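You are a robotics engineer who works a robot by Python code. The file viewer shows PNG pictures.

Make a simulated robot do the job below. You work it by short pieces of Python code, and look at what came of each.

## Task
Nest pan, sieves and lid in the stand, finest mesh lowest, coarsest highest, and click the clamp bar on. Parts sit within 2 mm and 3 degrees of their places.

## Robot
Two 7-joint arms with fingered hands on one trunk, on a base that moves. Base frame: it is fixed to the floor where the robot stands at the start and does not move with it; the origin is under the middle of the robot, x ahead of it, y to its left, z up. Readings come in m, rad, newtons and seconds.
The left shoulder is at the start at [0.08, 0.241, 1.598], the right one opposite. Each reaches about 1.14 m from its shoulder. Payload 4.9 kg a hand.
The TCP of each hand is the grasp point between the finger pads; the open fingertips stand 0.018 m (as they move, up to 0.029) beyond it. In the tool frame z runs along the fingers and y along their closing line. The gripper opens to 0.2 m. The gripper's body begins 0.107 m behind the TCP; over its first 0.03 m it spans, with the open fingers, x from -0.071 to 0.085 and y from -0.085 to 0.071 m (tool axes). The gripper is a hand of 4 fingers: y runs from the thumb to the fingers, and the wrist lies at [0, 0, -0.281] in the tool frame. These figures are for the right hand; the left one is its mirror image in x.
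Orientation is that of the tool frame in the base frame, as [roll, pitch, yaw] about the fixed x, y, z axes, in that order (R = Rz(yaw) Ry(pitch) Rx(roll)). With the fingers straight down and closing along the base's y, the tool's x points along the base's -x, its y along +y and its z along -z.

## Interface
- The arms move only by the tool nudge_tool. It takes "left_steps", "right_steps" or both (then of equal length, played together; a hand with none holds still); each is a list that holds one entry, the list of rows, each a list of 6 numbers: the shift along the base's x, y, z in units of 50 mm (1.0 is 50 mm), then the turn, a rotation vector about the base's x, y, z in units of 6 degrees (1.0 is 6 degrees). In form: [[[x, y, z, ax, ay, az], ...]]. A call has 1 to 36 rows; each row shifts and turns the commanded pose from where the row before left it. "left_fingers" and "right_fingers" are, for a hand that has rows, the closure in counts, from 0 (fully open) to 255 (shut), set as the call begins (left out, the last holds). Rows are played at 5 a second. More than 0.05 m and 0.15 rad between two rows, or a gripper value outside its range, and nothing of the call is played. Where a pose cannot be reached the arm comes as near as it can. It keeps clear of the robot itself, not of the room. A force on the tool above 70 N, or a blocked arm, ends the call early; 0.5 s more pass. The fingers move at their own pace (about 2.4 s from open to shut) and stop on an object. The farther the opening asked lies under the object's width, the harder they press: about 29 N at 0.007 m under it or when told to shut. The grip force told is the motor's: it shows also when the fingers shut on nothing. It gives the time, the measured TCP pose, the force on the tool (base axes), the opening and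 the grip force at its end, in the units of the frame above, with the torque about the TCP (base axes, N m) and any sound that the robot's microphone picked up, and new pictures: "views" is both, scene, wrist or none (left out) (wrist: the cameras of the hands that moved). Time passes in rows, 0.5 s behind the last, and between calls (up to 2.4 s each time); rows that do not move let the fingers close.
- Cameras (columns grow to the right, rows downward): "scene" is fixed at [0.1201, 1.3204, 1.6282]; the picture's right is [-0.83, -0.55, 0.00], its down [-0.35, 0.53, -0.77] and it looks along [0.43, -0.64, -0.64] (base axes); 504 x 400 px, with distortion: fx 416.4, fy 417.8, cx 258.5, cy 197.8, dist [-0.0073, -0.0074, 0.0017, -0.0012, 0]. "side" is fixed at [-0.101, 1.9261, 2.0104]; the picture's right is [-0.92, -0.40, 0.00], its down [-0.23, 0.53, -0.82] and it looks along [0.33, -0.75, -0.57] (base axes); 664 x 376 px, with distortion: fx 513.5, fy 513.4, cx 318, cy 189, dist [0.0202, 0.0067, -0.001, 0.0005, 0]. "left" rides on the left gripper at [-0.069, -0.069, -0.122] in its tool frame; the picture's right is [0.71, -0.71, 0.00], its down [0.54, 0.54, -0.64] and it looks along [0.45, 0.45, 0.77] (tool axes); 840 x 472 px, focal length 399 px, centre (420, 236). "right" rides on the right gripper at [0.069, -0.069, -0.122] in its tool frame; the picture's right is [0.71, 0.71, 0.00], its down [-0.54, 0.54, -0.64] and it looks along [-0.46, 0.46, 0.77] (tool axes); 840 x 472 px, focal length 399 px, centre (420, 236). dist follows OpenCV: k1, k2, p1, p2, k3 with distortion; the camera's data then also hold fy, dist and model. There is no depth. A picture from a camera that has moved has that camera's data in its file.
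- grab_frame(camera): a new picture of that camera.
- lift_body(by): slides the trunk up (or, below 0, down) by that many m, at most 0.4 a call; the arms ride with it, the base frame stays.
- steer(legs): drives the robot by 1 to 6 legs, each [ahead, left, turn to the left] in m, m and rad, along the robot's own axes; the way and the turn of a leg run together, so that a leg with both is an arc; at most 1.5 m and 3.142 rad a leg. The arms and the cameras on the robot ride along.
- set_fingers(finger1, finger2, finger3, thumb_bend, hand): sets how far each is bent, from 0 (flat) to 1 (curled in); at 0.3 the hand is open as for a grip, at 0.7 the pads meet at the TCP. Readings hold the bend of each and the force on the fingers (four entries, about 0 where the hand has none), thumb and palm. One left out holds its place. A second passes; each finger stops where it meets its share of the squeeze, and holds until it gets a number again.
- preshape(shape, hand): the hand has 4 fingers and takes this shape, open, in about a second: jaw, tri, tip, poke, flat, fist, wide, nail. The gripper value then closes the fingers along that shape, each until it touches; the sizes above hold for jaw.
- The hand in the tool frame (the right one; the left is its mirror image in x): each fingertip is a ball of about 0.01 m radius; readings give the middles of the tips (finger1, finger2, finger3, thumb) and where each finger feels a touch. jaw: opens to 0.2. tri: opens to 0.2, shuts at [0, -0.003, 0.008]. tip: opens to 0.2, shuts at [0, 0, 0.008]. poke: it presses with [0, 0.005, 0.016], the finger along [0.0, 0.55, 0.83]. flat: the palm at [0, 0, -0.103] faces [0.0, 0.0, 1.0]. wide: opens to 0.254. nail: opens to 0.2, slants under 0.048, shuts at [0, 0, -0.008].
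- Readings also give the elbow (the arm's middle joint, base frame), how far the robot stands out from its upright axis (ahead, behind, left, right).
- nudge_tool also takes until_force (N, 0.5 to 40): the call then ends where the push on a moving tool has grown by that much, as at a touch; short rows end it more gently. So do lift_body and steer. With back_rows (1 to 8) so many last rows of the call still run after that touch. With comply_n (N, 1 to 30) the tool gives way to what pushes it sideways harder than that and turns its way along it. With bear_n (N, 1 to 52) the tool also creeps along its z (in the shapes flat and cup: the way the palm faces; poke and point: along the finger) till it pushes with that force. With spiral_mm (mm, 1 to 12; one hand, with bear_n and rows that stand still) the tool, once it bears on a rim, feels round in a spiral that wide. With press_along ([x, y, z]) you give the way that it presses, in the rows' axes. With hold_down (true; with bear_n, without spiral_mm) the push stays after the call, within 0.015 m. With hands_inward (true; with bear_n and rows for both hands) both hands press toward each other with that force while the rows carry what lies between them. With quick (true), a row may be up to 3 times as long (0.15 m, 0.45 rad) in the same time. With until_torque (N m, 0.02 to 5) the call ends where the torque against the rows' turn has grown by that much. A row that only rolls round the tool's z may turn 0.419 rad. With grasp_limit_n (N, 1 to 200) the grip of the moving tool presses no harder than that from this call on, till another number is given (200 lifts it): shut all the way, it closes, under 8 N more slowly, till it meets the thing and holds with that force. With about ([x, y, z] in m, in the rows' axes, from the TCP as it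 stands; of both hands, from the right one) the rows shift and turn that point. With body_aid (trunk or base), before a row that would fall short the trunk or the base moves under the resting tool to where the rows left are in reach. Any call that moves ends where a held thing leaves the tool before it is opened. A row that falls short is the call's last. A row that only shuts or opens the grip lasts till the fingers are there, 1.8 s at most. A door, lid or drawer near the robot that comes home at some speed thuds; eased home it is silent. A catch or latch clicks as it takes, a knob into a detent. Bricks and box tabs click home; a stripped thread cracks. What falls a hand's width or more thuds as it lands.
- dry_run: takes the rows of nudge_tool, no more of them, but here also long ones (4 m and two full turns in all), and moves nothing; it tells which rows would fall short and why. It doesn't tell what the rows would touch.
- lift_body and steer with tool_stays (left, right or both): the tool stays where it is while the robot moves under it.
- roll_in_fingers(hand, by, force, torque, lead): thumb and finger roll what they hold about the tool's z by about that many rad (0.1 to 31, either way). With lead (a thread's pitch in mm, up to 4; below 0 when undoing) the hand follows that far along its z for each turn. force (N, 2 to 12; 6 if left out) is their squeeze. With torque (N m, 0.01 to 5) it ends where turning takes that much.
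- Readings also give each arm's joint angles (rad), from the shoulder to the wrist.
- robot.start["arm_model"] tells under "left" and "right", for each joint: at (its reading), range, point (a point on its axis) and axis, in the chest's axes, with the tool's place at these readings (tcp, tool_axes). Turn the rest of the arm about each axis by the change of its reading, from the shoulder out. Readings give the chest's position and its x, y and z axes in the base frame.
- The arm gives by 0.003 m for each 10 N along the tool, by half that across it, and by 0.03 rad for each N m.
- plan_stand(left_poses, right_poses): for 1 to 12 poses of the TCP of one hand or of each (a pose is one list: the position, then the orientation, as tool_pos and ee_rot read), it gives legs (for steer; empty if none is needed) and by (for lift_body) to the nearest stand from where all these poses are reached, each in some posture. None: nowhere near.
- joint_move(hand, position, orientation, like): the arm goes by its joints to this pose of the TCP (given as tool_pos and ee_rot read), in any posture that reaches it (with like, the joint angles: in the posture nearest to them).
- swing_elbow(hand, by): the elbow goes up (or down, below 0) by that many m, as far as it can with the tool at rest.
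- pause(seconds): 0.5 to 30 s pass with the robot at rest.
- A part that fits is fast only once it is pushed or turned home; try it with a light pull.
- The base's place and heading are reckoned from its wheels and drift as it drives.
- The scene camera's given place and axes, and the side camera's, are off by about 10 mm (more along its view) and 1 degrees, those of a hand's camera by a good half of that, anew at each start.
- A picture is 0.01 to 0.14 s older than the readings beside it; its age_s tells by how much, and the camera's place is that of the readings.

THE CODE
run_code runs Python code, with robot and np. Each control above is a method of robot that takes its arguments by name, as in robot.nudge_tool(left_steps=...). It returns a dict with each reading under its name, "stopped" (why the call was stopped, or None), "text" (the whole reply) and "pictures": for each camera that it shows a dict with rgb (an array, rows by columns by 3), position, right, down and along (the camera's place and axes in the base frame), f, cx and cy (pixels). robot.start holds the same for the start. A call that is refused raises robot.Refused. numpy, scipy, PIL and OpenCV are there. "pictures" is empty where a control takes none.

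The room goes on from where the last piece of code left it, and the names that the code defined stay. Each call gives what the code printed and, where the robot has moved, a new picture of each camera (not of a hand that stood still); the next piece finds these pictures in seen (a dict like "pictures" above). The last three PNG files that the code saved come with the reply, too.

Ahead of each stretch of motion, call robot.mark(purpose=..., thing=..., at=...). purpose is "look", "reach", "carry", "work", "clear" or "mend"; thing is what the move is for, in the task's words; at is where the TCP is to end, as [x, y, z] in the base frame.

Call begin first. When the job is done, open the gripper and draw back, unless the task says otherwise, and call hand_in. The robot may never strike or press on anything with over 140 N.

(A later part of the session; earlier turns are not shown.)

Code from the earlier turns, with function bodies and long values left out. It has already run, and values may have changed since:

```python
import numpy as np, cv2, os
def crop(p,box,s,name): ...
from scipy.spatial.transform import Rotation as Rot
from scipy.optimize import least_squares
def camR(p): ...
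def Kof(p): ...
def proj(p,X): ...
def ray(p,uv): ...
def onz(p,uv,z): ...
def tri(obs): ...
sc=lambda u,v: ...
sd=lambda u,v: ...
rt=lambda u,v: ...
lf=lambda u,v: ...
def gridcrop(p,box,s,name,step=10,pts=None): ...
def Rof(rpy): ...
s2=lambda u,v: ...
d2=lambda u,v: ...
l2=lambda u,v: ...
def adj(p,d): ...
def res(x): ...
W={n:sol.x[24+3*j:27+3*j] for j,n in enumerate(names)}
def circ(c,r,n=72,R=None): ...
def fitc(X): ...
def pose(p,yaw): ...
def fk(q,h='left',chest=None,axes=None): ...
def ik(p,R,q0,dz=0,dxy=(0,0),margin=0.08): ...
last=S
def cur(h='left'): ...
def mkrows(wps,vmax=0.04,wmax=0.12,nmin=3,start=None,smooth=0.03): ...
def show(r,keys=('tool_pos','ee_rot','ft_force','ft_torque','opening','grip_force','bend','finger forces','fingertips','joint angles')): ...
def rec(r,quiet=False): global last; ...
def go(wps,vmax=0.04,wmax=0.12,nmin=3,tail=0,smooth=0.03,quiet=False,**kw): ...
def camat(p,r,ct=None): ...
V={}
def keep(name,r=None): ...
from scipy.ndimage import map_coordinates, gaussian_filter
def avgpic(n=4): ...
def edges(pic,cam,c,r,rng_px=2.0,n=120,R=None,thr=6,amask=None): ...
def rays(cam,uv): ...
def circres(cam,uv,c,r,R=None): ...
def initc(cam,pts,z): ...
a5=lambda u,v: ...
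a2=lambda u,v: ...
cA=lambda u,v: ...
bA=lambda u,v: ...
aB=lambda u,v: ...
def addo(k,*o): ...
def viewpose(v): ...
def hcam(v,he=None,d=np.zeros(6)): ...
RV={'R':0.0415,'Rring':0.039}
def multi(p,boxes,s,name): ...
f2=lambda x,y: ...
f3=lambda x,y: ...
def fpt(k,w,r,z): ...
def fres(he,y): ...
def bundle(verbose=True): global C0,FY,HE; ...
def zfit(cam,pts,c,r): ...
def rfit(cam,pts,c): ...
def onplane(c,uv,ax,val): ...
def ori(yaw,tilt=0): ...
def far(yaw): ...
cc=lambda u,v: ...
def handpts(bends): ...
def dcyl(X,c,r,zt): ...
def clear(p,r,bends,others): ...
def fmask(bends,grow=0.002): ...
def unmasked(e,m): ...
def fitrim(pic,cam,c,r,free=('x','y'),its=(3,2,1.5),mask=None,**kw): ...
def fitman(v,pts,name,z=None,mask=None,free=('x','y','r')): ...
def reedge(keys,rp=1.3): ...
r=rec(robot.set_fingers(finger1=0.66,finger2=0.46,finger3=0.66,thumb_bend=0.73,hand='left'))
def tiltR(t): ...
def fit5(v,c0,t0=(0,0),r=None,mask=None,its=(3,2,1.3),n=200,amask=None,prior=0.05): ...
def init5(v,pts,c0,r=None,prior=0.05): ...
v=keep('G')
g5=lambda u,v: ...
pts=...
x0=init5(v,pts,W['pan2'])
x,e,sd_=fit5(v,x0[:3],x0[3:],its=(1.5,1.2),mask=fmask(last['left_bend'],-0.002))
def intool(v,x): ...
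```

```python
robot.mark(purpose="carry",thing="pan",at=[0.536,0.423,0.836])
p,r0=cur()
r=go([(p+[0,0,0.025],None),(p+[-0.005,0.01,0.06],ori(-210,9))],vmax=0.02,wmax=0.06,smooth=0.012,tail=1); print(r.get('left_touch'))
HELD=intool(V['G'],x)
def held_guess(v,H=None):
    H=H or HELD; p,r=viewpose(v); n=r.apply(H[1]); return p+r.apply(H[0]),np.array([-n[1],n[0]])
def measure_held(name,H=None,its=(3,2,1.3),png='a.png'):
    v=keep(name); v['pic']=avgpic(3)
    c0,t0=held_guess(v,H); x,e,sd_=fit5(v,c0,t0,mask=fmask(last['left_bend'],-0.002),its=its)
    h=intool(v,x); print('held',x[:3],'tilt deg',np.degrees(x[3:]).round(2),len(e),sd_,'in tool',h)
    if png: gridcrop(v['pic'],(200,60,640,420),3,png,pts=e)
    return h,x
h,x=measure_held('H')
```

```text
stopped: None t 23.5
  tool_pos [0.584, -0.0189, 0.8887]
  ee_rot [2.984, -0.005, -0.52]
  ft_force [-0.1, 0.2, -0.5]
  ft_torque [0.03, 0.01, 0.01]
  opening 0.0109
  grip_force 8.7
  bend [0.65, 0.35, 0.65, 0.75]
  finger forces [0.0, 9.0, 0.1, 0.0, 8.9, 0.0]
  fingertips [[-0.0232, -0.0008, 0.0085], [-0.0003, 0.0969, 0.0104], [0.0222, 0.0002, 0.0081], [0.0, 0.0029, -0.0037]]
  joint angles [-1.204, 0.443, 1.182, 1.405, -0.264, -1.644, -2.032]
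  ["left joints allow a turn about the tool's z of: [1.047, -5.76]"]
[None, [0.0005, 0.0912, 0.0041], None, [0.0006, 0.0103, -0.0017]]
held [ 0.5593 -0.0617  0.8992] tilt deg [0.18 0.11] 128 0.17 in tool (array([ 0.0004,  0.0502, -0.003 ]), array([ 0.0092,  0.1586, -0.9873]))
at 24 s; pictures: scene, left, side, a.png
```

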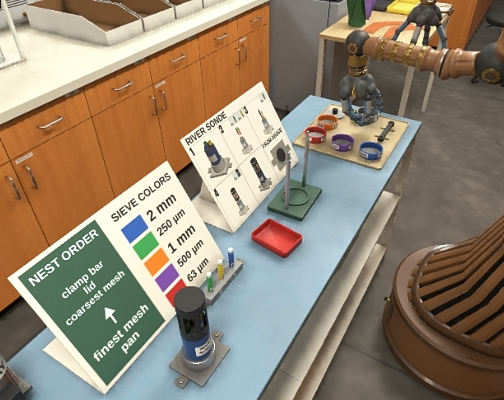

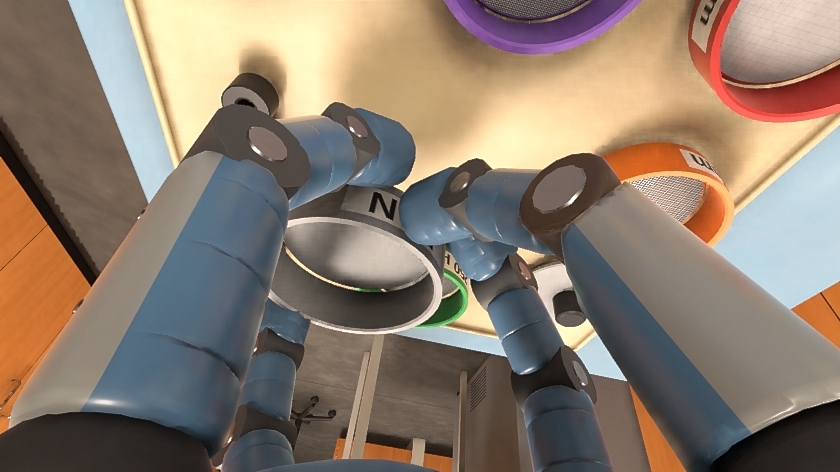

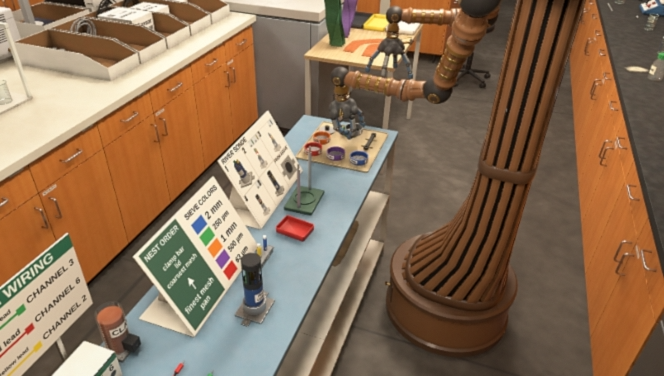

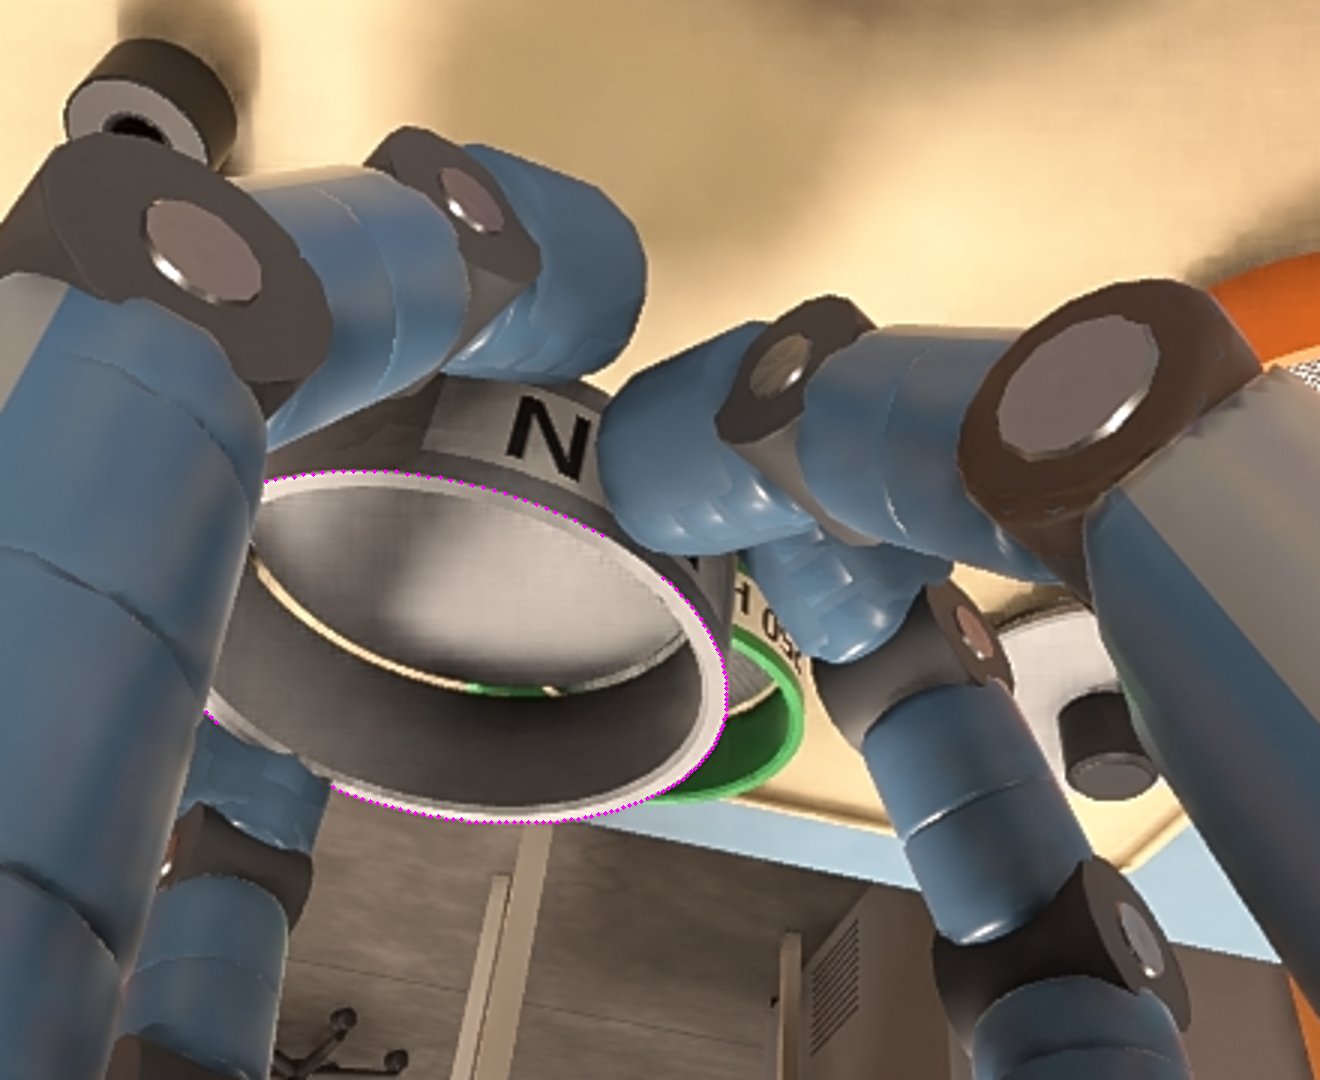

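```python
HELD=h
def level(yaw,H,tilt=9):
    r=ori(yaw,tilt); n=r.apply(H[1]); ax=np.cross(n,[0,0,1.]); return Rot.from_rotvec(ax)*r
def tcpfor(c,r,H): return np.array(c)-r.apply(H[0])
def bodypts():
    a=np.linspace(0,2*np.pi,48,endpoint=False); o=[]
    for z,rr in [(-.103,.071),(-.12,.071),(-.14,.071),(-.165,.071),(-.19,.045),(-.22,.045),(-.26,.05)]:
        o+=[[rr*np.cos(t),rr*np.sin(t),z,0] for t in a]
    o+=[[-.069,-.069,-.122,.025],[-.055,-.055,-.17,.02]]
    return np.array(o)
def poses_of(rows,start=None):
    p,r=cur() if start is None else start; out=[(p,r)]
    for row in rows:
        for _ in range(3):
            p=p+np.array(row[:3])*0.05/3; r=Rot.from_rotvec(np.radians(np.array(row[3:])*6)/3)*r; out.append((p,r))
    return out
def postclear(rows,bends,H=None,start=None):
    B=np.vstack([bodypts(),handpts(bends)])
    if H is not None: B=np.vstack([B,np.r_[H[0],0.043]])
    best=(9,None)
    for p,r in poses_of(rows,start):
        X=p+r.apply(B[:,:3])
        for k in ('post_near_top','post_far_top'):
            d=dcyl(X,W[k],.006,W[k][2])-B[:,3]
            if d.min()<best[0]: best=(round(d.min(),4),k,p.round(3),B[d.argmin()].round(3))
    return best
YS=-84.9
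rs=level(YS,HELD); hov=tcpfor(np.r_[W['ring'][:2],0.873],rs,HELD)
wp=[((0.475,0.24,0.89),ori(-105,9)),(hov-far(YS)*0.085+[0,-0.01,0.015],rs),(hov,rs)]
rows=mkrows(wp,wmax=0.13,vmax=0.035)
print(hov,len(rows),postclear(rows,last['left_bend'],HELD)); print(robot.dry_run(left_steps=[rows])['text'])
```

```text
[0.5366 0.4228 0.862 ] 24 (np.float64(0.0142), 'post_far_top', array([0.537, 0.423, 0.862]), array([-0.05 ,  0.05 , -0.103,  0.   ]))
every row is in reach
left fingertips at the last pose, as now bent (base frame): [[0.541, 0.4, 0.854], [0.634, 0.431, 0.868], [0.537, 0.445, 0.855], [0.54, 0.423, 0.866]]
at 24 s; pictures: scene, side
```

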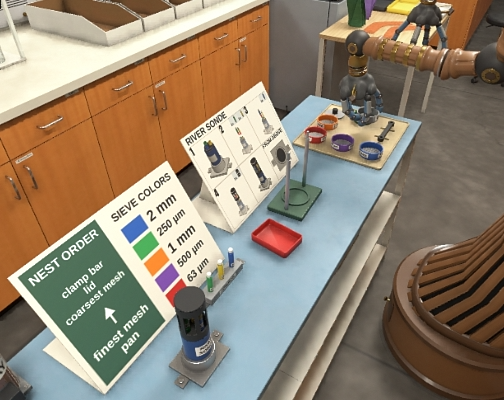

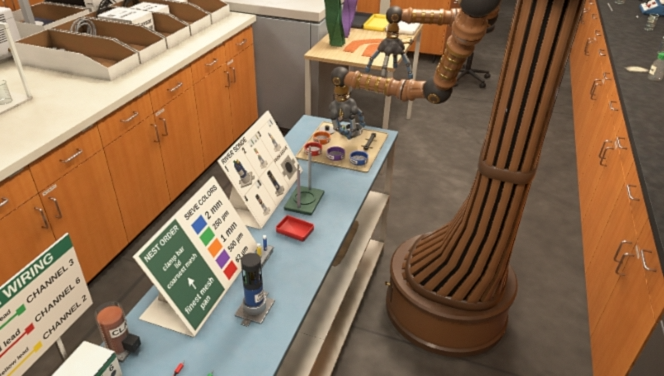

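```python
r=go([wp[0],(hov-far(YS)*0.075+[0,-0.005,0.012],rs)],wmax=0.13,vmax=0.035,tail=1)
HELD,x=measure_held('I',png=None)
v=V['I']; c=hcam(v)
def standpts():
    o=[circ(W['ring'],RV['Rring'],40),[W[k] for k in('base_ff','base_nf','base_nb','base_fb','post_far_base','post_near_base','post_near_sh','post_far_sh','post_near_top','post_far_top')]]
    return np.vstack(o)
gridcrop(v['pic'],(100,0,740,472),2,'a.png',pts=proj(c,standpts()))
```

```text
stopped: None t 28.1
  tool_pos [0.4621, 0.4118, 0.8742]
  ee_rot [2.98, -0.01, 1.653]
  ft_force [-0.5, 0.6, -0.5]
  ft_torque [0.0, 0.03, 0.0]
  opening 0.011
  grip_force 9.0
  bend [0.65, 0.35, 0.65, 0.75]
  finger forces [0.1, 8.5, 0.0, 0.0, 8.6, 0.0]
  fingertips [[-0.0232, -0.0008, 0.0085], [-0.0003, 0.0969, 0.0104], [0.0222, 0.0002, 0.0081], [0.0, 0.0029, -0.0037]]
  joint angles [-1.187, 0.532, 2.162, 1.857, -0.305, -1.443, -0.962]
  ["left joints allow a turn about the tool's z of: [2.443, -5.061]"]
held [0.5122 0.4167 0.8849] tilt deg [ 0.12 -0.15] 126 0.18 in tool (array([ 0.0008,  0.0508, -0.0027]), array([ 0.008 ,  0.158 , -0.9874]))
at 28 s; pictures: scene, left, side, a.png
```

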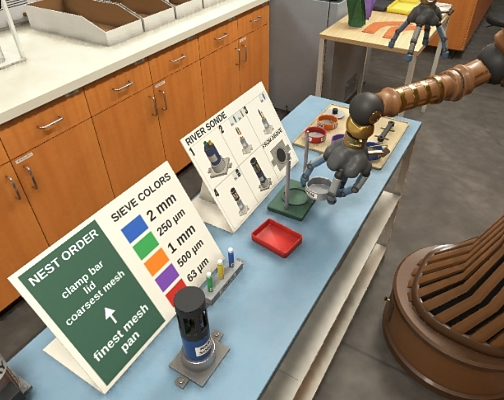

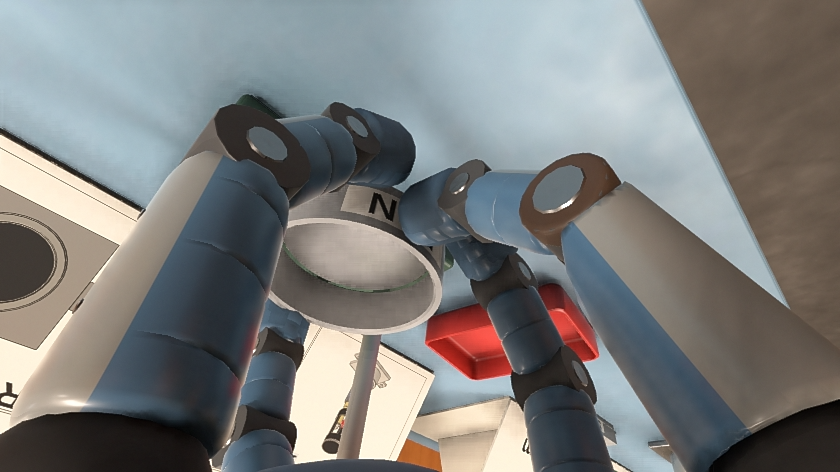

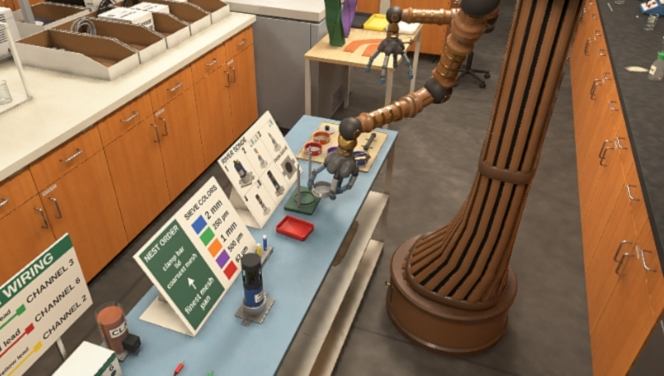

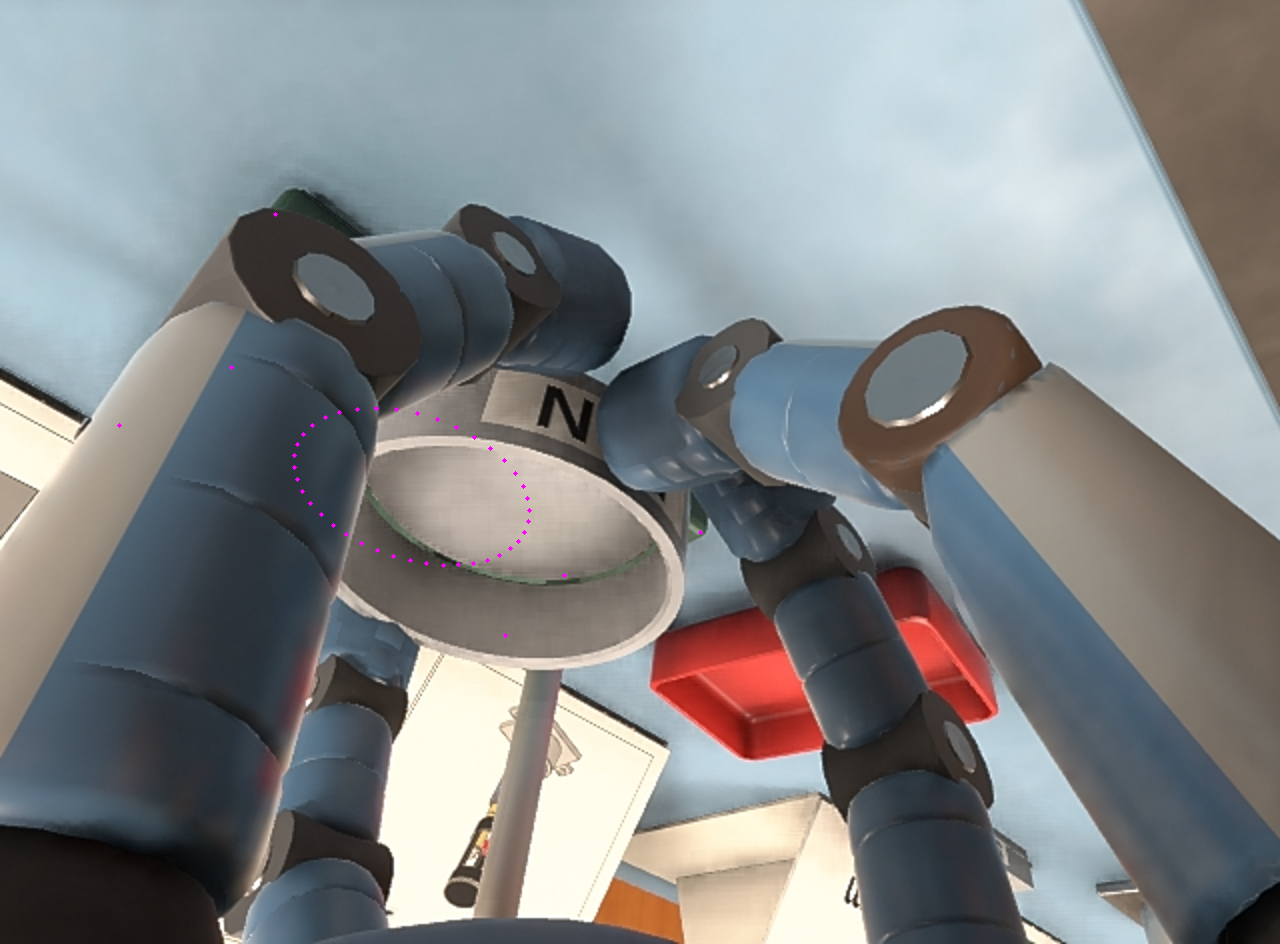

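```python
i2=lambda u,v:(100+u/2,v/2)
for n,q in dict(sign1=i2(669,745),sign2b=i2(825,795),r1=i2(653,686),r2=i2(745,759),r3=i2(996,713),r4=i2(920,620)).items(): print(n,proj(c,W[n])[0]-q)
def postedge(v,name,z0,z1,r=0.006,rp=4,mask=None):
    """silhouette midpoints of a post between two heights"""
    cam=hcam(v); img=gaussian_filter(v['pic']['rgb'].astype(float),(0.6,0.6,0)); out=[]
    b=W[name][:2]; d=np.r_[b-cam['position'][:2],0]; d/=np.linalg.norm(d); s_=np.array([-d[1],d[0],0])
    for z in np.linspace(z0,z1,14):
        X=np.r_[b,z]; t=proj(cam,X+[0,0,.001])[0]-proj(cam,X)[0]; t/=np.linalg.norm(t); nn=np.array([t[1],-t[0]]); o=[]
        u0=proj(cam,X)[0]
        if not(12<u0[0]<828 and 12<u0[1]<460): continue
        for sg in(-1,1):
            u=proj(cam,X+sg*r*s_)[0]; w=(u-u0)@nn; s=w+np.arange(-rp-.5,rp+.51,.1); pr=0
            for k_ in(-2,-1,0,1,2):
                q=u0+k_*t+s[:,None]*nn; pr=pr+np.stack([map_coordinates(img[...,k],[q[:,1]-.5,q[:,0]-.5],order=1) for k in range(3)],1)/5
            g=np.linalg.norm(pr[10:]-pr[:-10],axis=1); o.append((s[5+g.argmax()],w))
        sc_=abs(o[1][1]-o[0][1])/(2*r)
        out.append((z,(o[0][0]+o[1][0]-o[0][1]-o[1][1])/2/sc_*np.sign(o[1][1]),abs(o[1][0]-o[0][0])/sc_))
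    return np.array(out),s_
o,s_=postedge(v,'post_near_top',0.865,0.93); print(o*[1,1000,1000],s_)
```

```text
sign1 [0.9944 1.089 ]
sign2b [-1.9682 -0.2253]
r1 [-1.3616 -1.9146]
r2 [ 1.6101 -1.4602]
r3 [ 0.1077 -0.9644]
r4 [-0.2711 -2.5256]
[[ 0.865   0.1286 11.7427]
 [ 0.87   -1.0791 14.1582]
 [ 0.875   0.1253 11.7495]
 [ 0.88    0.1236 11.7528]
 [ 0.885   0.1524 11.8171]
 [ 0.89    0.0301 11.9399]
 [ 0.895  -0.741  13.3634]
 [ 0.9    -0.9642 13.8116]
 [ 0.905  -0.     12.    ]
 [ 0.91   -0.596  13.0784]
 [ 0.915  -1.1463 14.1808]
 [ 0.92   -0.0275 11.9449]
 [ 0.925  -0.0814 12.0542]] [-0.6315  0.7753  0.    ]
at 28 s; pictures: none, as the robot has not moved
```

```python
rs=level(YS,HELD); hov=tcpfor(np.r_[W['ring'][:2],0.857],rs,HELD)
wp=[(hov-far(YS)*0.02+[0,0,0.012],rs),(hov,rs)]
print(postclear(mkrows(wp,vmax=0.018,smooth=0.012),last['left_bend'],HELD))
r=go(wp,vmax=0.018,smooth=0.012,tail=1)
HELD,x=measure_held('J',png=None); print('err',x[:2]-W['ring'][:2])
v=V['J']; c=hcam(v)
gridcrop(v['pic'],(100,0,740,472),2,'a.png',pts=proj(c,standpts()))
gridcrop(robot.grab_frame(camera='scene')['pictures']['scene'],(255,100,375,230),8,'b.png')
```

```text
(np.float64(0.0145), 'post_far_top', array([0.536, 0.422, 0.846]), array([-0.05 ,  0.05 , -0.103,  0.   ]))
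stopped: None t 29.9
  tool_pos [0.5368, 0.4214, 0.8457]
  ee_rot [2.983, -0.012, 1.661]
  ft_force [-0.2, -0.4, -0.7]
  ft_torque [-0.01, 0.04, 0.07]
  opening 0.011
  grip_force 8.7
  bend [0.65, 0.35, 0.65, 0.74]
  finger forces [0.1, 8.6, 0.1, 0.0, 8.7, 0.1]
  fingertips [[-0.0232, -0.0008, 0.0085], [-0.0003, 0.0969, 0.0104], [0.0222, 0.0002, 0.0081], [0.0, 0.0029, -0.0037]]
  joint angles [-0.969, 0.464, 1.868, 1.635, -0.332, -1.379, -0.822]
  ["left joints allow a turn about the tool's z of: [2.618, -4.887]"]
held [0.5855 0.4274 0.8572] tilt deg [ 0.15 -0.16] 131 0.18 in tool (array([ 0.0007,  0.0508, -0.0027]), array([ 0.01  ,  0.1559, -0.9877]))
err [ 0.0001 -0.    ]
at 30 s; pictures: scene, left, side, a.png, b.png
```

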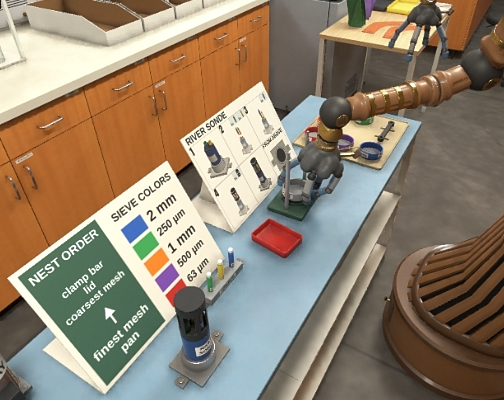

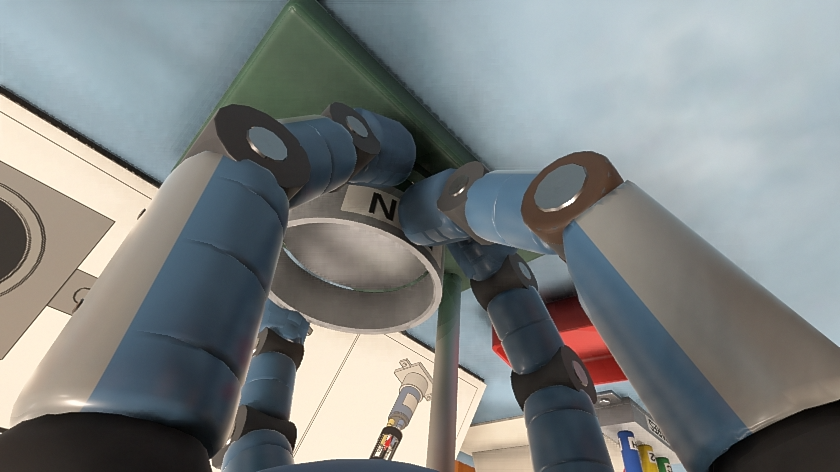

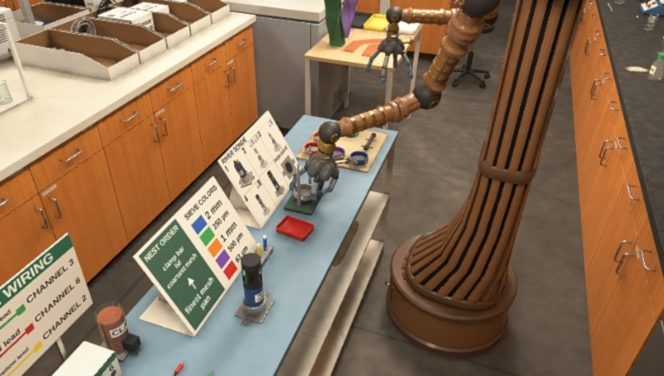

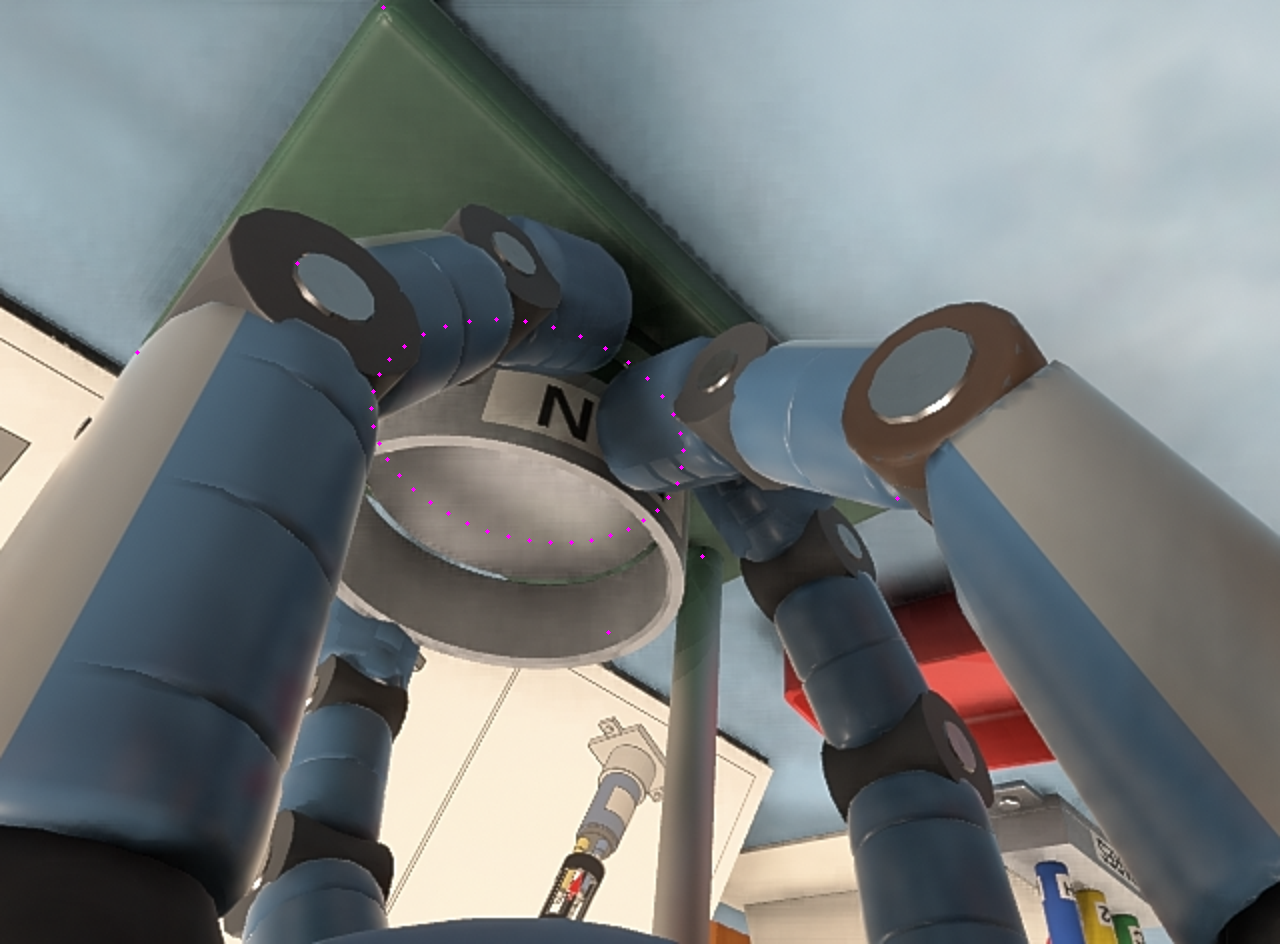

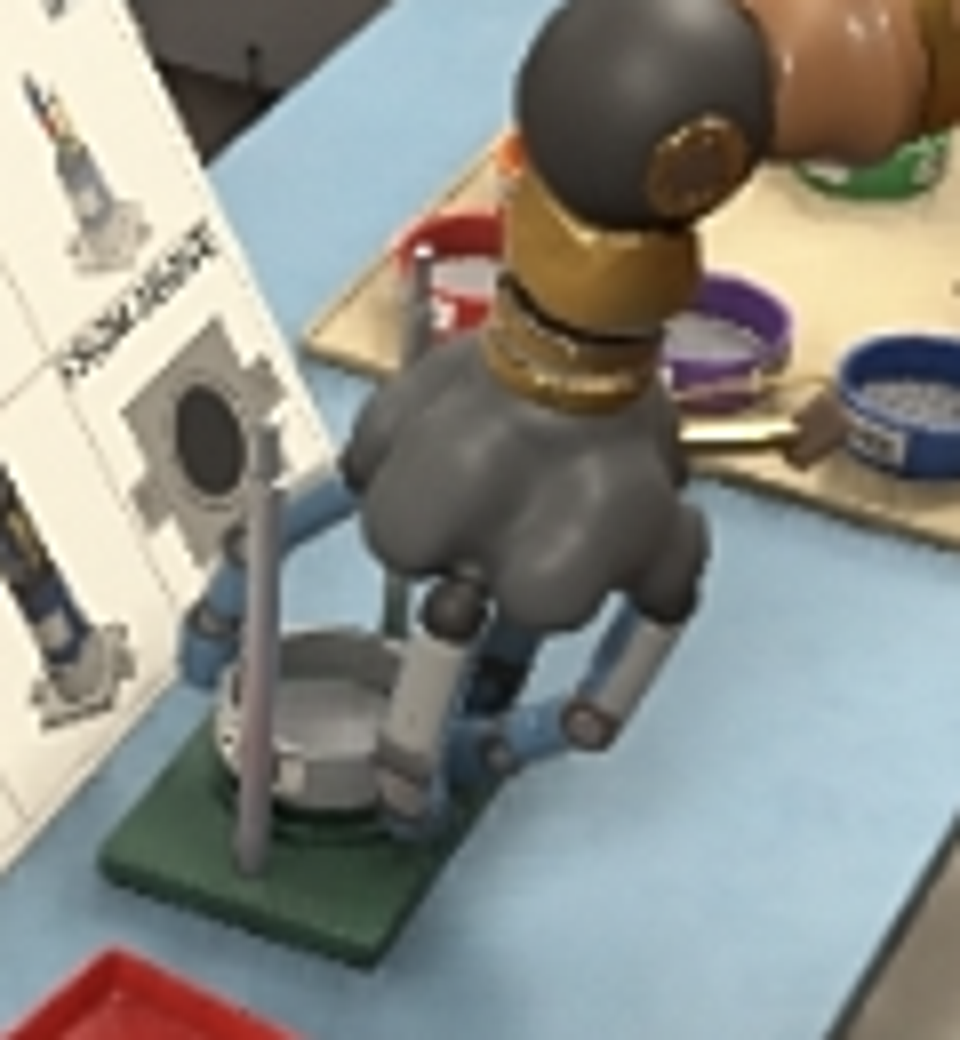

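```python
print(postedge(v,'post_near_top',0.84,0.90)[0][:,1:].T*1000)
def lower(d,step=0.0015,f=3,**kw):
    n=int(np.ceil(d/step)); return rec(robot.nudge_tool(left_steps=[[[0,0,-d/n/0.05,0,0,0]]*n],until_force=f,**kw))
r=lower(0.019); print(r.get('left_touch'))
HELD,x=measure_held('K'); print('err',x[:2]-W['ring'][:2])
```

```text
[[ 0.0528  0.052   0.2563 -0.     -0.      0.2202  0.2889  0.0474 -0.8855  0.0687  0.1352  0.155   0.0435  0.0855]
 [11.6832 11.8959 11.795  11.5962 11.9006 11.7554 12.0963 11.8105 13.9575 11.4958 11.7297 11.9557 11.7389 11.9145]]
stopped: stopped in row 8 (left hand): the force on the tool changed by as much as was asked; the commanded pose now lies on the row's line, as far along as the tool got t 32.0
  tool_pos [0.5371, 0.4218, 0.838]
  ee_rot [2.978, -0.011, 1.661]
  ft_force [2.0, 0.2, 0.1]
  ft_torque [-0.02, -0.03, -0.01]
  opening 0.0068
  grip_force 3.1
  bend [0.66, 0.36, 0.66, 0.72]
  finger forces [0.7, 3.7, 0.2, 0.1, 1.1, 0.1]
  fingertips [[-0.0192, -0.0002, 0.0084], [0.0003, 0.0949, 0.0098], [0.0205, 0.0004, 0.0082], [-0.0007, -0.0012, -0.0016]]
  joint angles [-0.963, 0.457, 1.866, 1.613, -0.323, -1.36, -0.819]
  ["left joints allow a turn about the tool's z of: [2.618, -4.887]", "stopped in row 8 (left hand): the force on the tool changed by as much as was asked; the commanded pose now lies on the row's line, as far along as the tool got"]
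[[-0.0172, 0.0007, 0.0199], [-0.0001, 0.0884, 0.005], None, [-0.0001, 0.0078, -0.0006]]
held [0.5934 0.4332 0.8423] tilt deg [ 1.41 -4.45] 69 0.28 in tool (array([0.0059, 0.0565, 0.0051]), array([-0.0062,  0.0839, -0.9965]))
err [0.0079 0.0058]
at 32 s; pictures: scene, left, side, a.png
```

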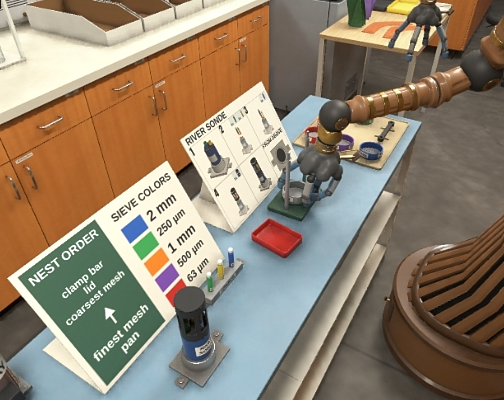

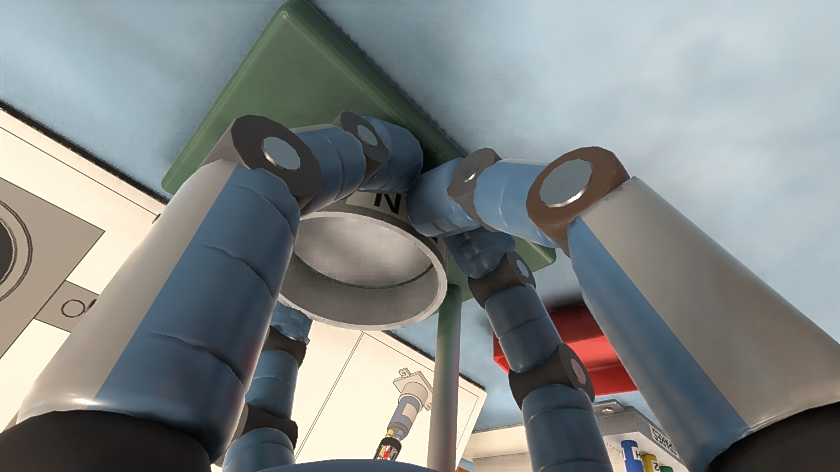

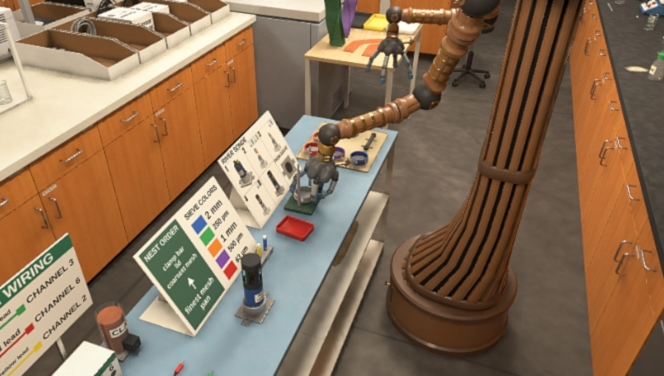

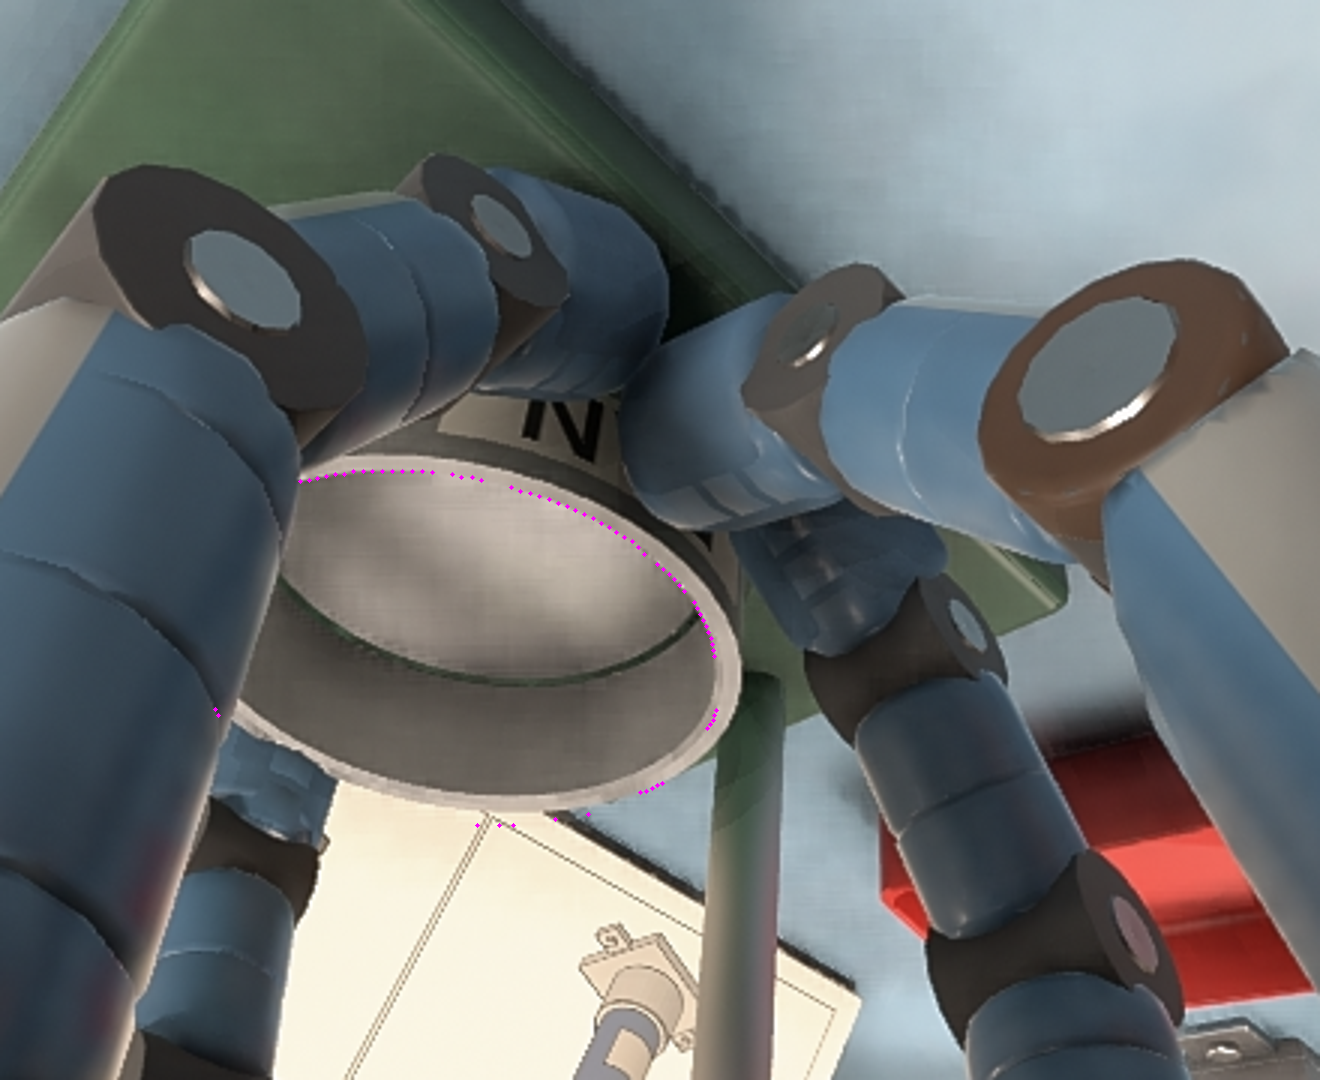

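```python
def measure_man(name,pts,c0,png='a.png'):
    v=V[name]; x0=init5(v,pts,c0); x,e,sd_=fit5(v,x0[:3],x0[3:],its=(1.5,1.2),mask=fmask(v['r']['left_bend'],-0.002))
    h=intool(v,x); print('rim',x[:3],'tilt deg',np.degrees(x[3:]).round(2),len(e),sd_,'in tool',h)
    if png: gridcrop(v['pic'],(200,60,640,420),3,png,pts=e)
    return h,x
k3=lambda u,v:(200+u/3,60+v/3)
HELD,x=measure_man('K',[k3(330,459),k3(400,454),k3(520,471),k3(640,526),k3(720,605),k3(742,675),k3(690,768),k3(600,804),k3(500,812),k3(380,794),k3(235,722)],np.r_[W['ring'][:2],0.848])
print('err',x[:2]-W['ring'][:2])
gridcrop(robot.grab_frame(camera='scene')['pictures']['scene'],(265,160,335,225),14,'b.png')
```

```text
rim [0.5846 0.4275 0.8474] tilt deg [-0.36 -1.55] 114 0.14 in tool (array([ 0.001 ,  0.0482, -0.0015]), array([ 0.02  ,  0.1367, -0.9904]))
err [-0.0009  0.0001]
at 32 s; pictures: a.png, b.png
```

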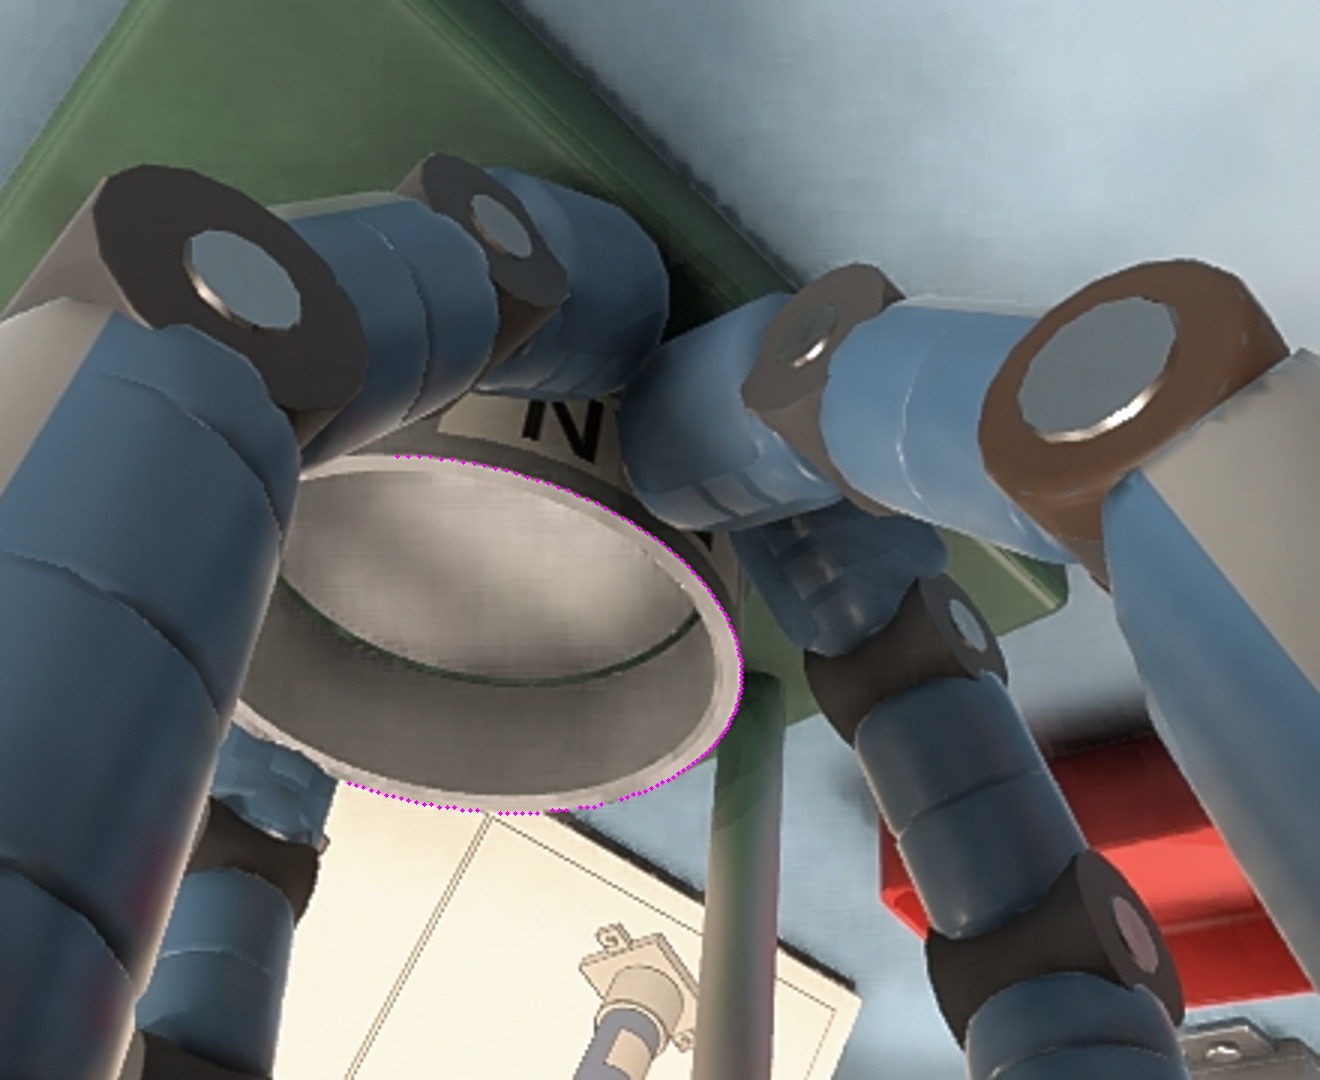

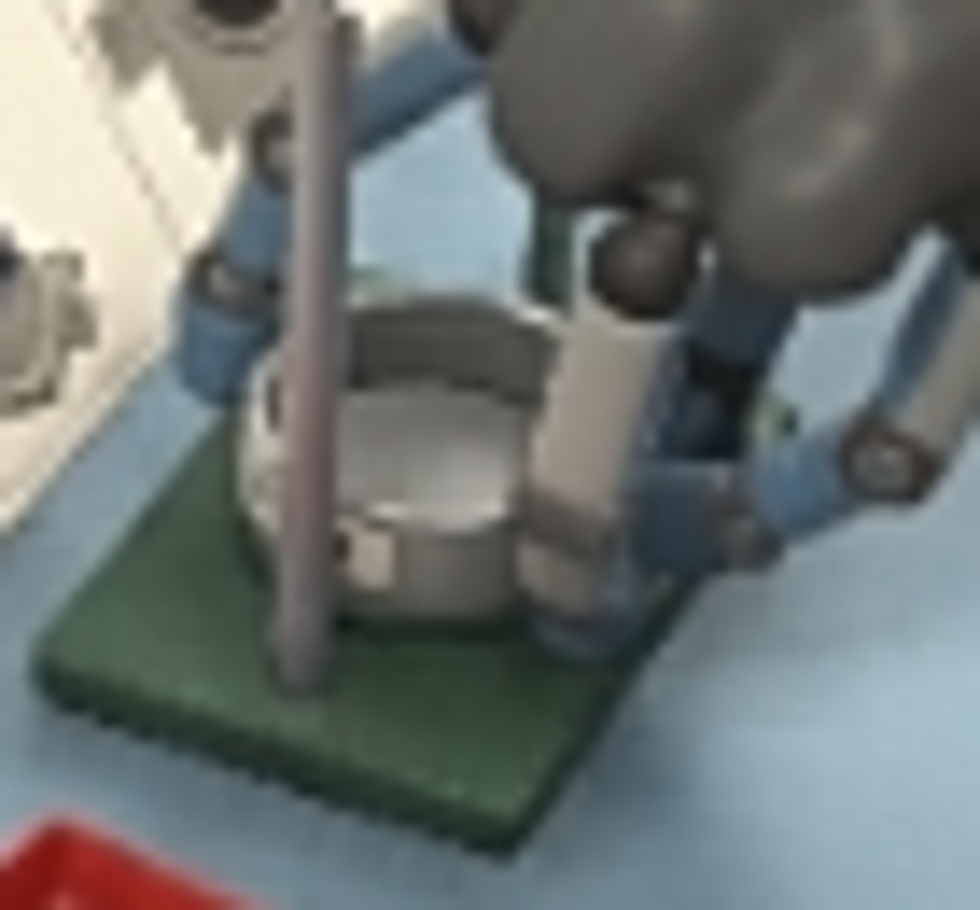

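```python
robot.mark(purpose="clear",thing="pan",at=[0.46,0.415,0.89])
r=rec(robot.set_fingers(finger1=0.62,finger2=0.31,finger3=0.62,thumb_bend=0.67,hand='left')); print(r.get('left_touch'))
def search5(v,c0,t0=(0,0),r=None,mask=None,span=(.004,.004,.004),step=.001):
    """coarse search of the rim: outer edge together with the inner edge 2.4 mm inside it"""
    cam=hcam(v); r=r or RV['R']; img=gaussian_filter(v['pic']['rgb'].astype(float),(0.9,0.9,0))
    gy,gx=np.gradient(img,axis=(0,1)); R=tiltR(t0); best=[]
    rg=[np.arange(-s,s+1e-9,step) for s in span]
    for dx in rg[0]:
      for dy in rg[1]:
        for dz in rg[2]:
            c=np.array(c0)+[dx,dy,dz]; uv=proj(cam,circ(c,r,90,R)); t=np.roll(uv,-1,0)-np.roll(uv,1,0); t/=np.linalg.norm(t,axis=1)[:,None]
            i=np.clip(uv[:,1].astype(int),0,471); j=np.clip(uv[:,0].astype(int),0,839)
            g=np.linalg.norm(gx[i,j]*t[:,1:2]-gy[i,j]*t[:,0:1],axis=1)
            if mask is not None: g=g*~mask[i,j]
            best.append((np.sqrt(np.minimum(g,25)).mean(),*c))
    best.sort(reverse=True); return np.array(best[0][1:])
def measure_rim(name,c0,t0=(0,0),png='a.png',span=(.003,.003,.003),new=True,box=(200,60,640,420)):
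    if new: v=keep(name); v['pic']=avgpic(3)
    v=V[name]; m=fmask(v['r']['left_bend'],-0.002)
    c=search5(v,c0,t0,mask=m,span=span,step=.0007); x,e,sd_=fit5(v,c,t0,mask=m,its=(2,1.5,1.2))
    h=intool(v,x); print('rim',x[:3],'tilt deg',np.degrees(x[3:]).round(2),len(e),sd_,'in tool',h)
    if png: gridcrop(v['pic'],box,3,png,pts=e)
    return h,x
h,x=measure_rim('L',np.r_[W['ring'][:2],0.845]); print('err',x[:2]-W['ring'][:2])
```

```text
stopped: None t 33.3
  tool_pos [0.5367, 0.4214, 0.8389]
  ee_rot [2.988, -0.01, 1.662]
  ft_force [-0.2, 0.0, -0.9]
  ft_torque [-0.04, 0.03, 0.03]
  opening 0.0158
  grip_force 0.1
  bend [0.63, 0.31, 0.62, 0.66]
  finger forces [0.0, 0.0, 0.0, 0.0, 0.0, 0.0]
  fingertips [[-0.0284, -0.0003, 0.0078], [0.0004, 0.1066, 0.008], [0.0285, 0.0001, 0.008], [0.0005, -0.0118, 0.0025]]
  joint angles [-0.955, 0.457, 1.857, 1.607, -0.33, -1.367, -0.817]
None
rim [0.5845 0.4268 0.8461] tilt deg [ 0.01 -0.06] 160 0.17 in tool (array([ 0.0008,  0.049 , -0.0001]), array([ 0.0094,  0.1532, -0.9882]))
err [-0.0009 -0.0006]
at 33 s; pictures: scene, left, side, a.png
```

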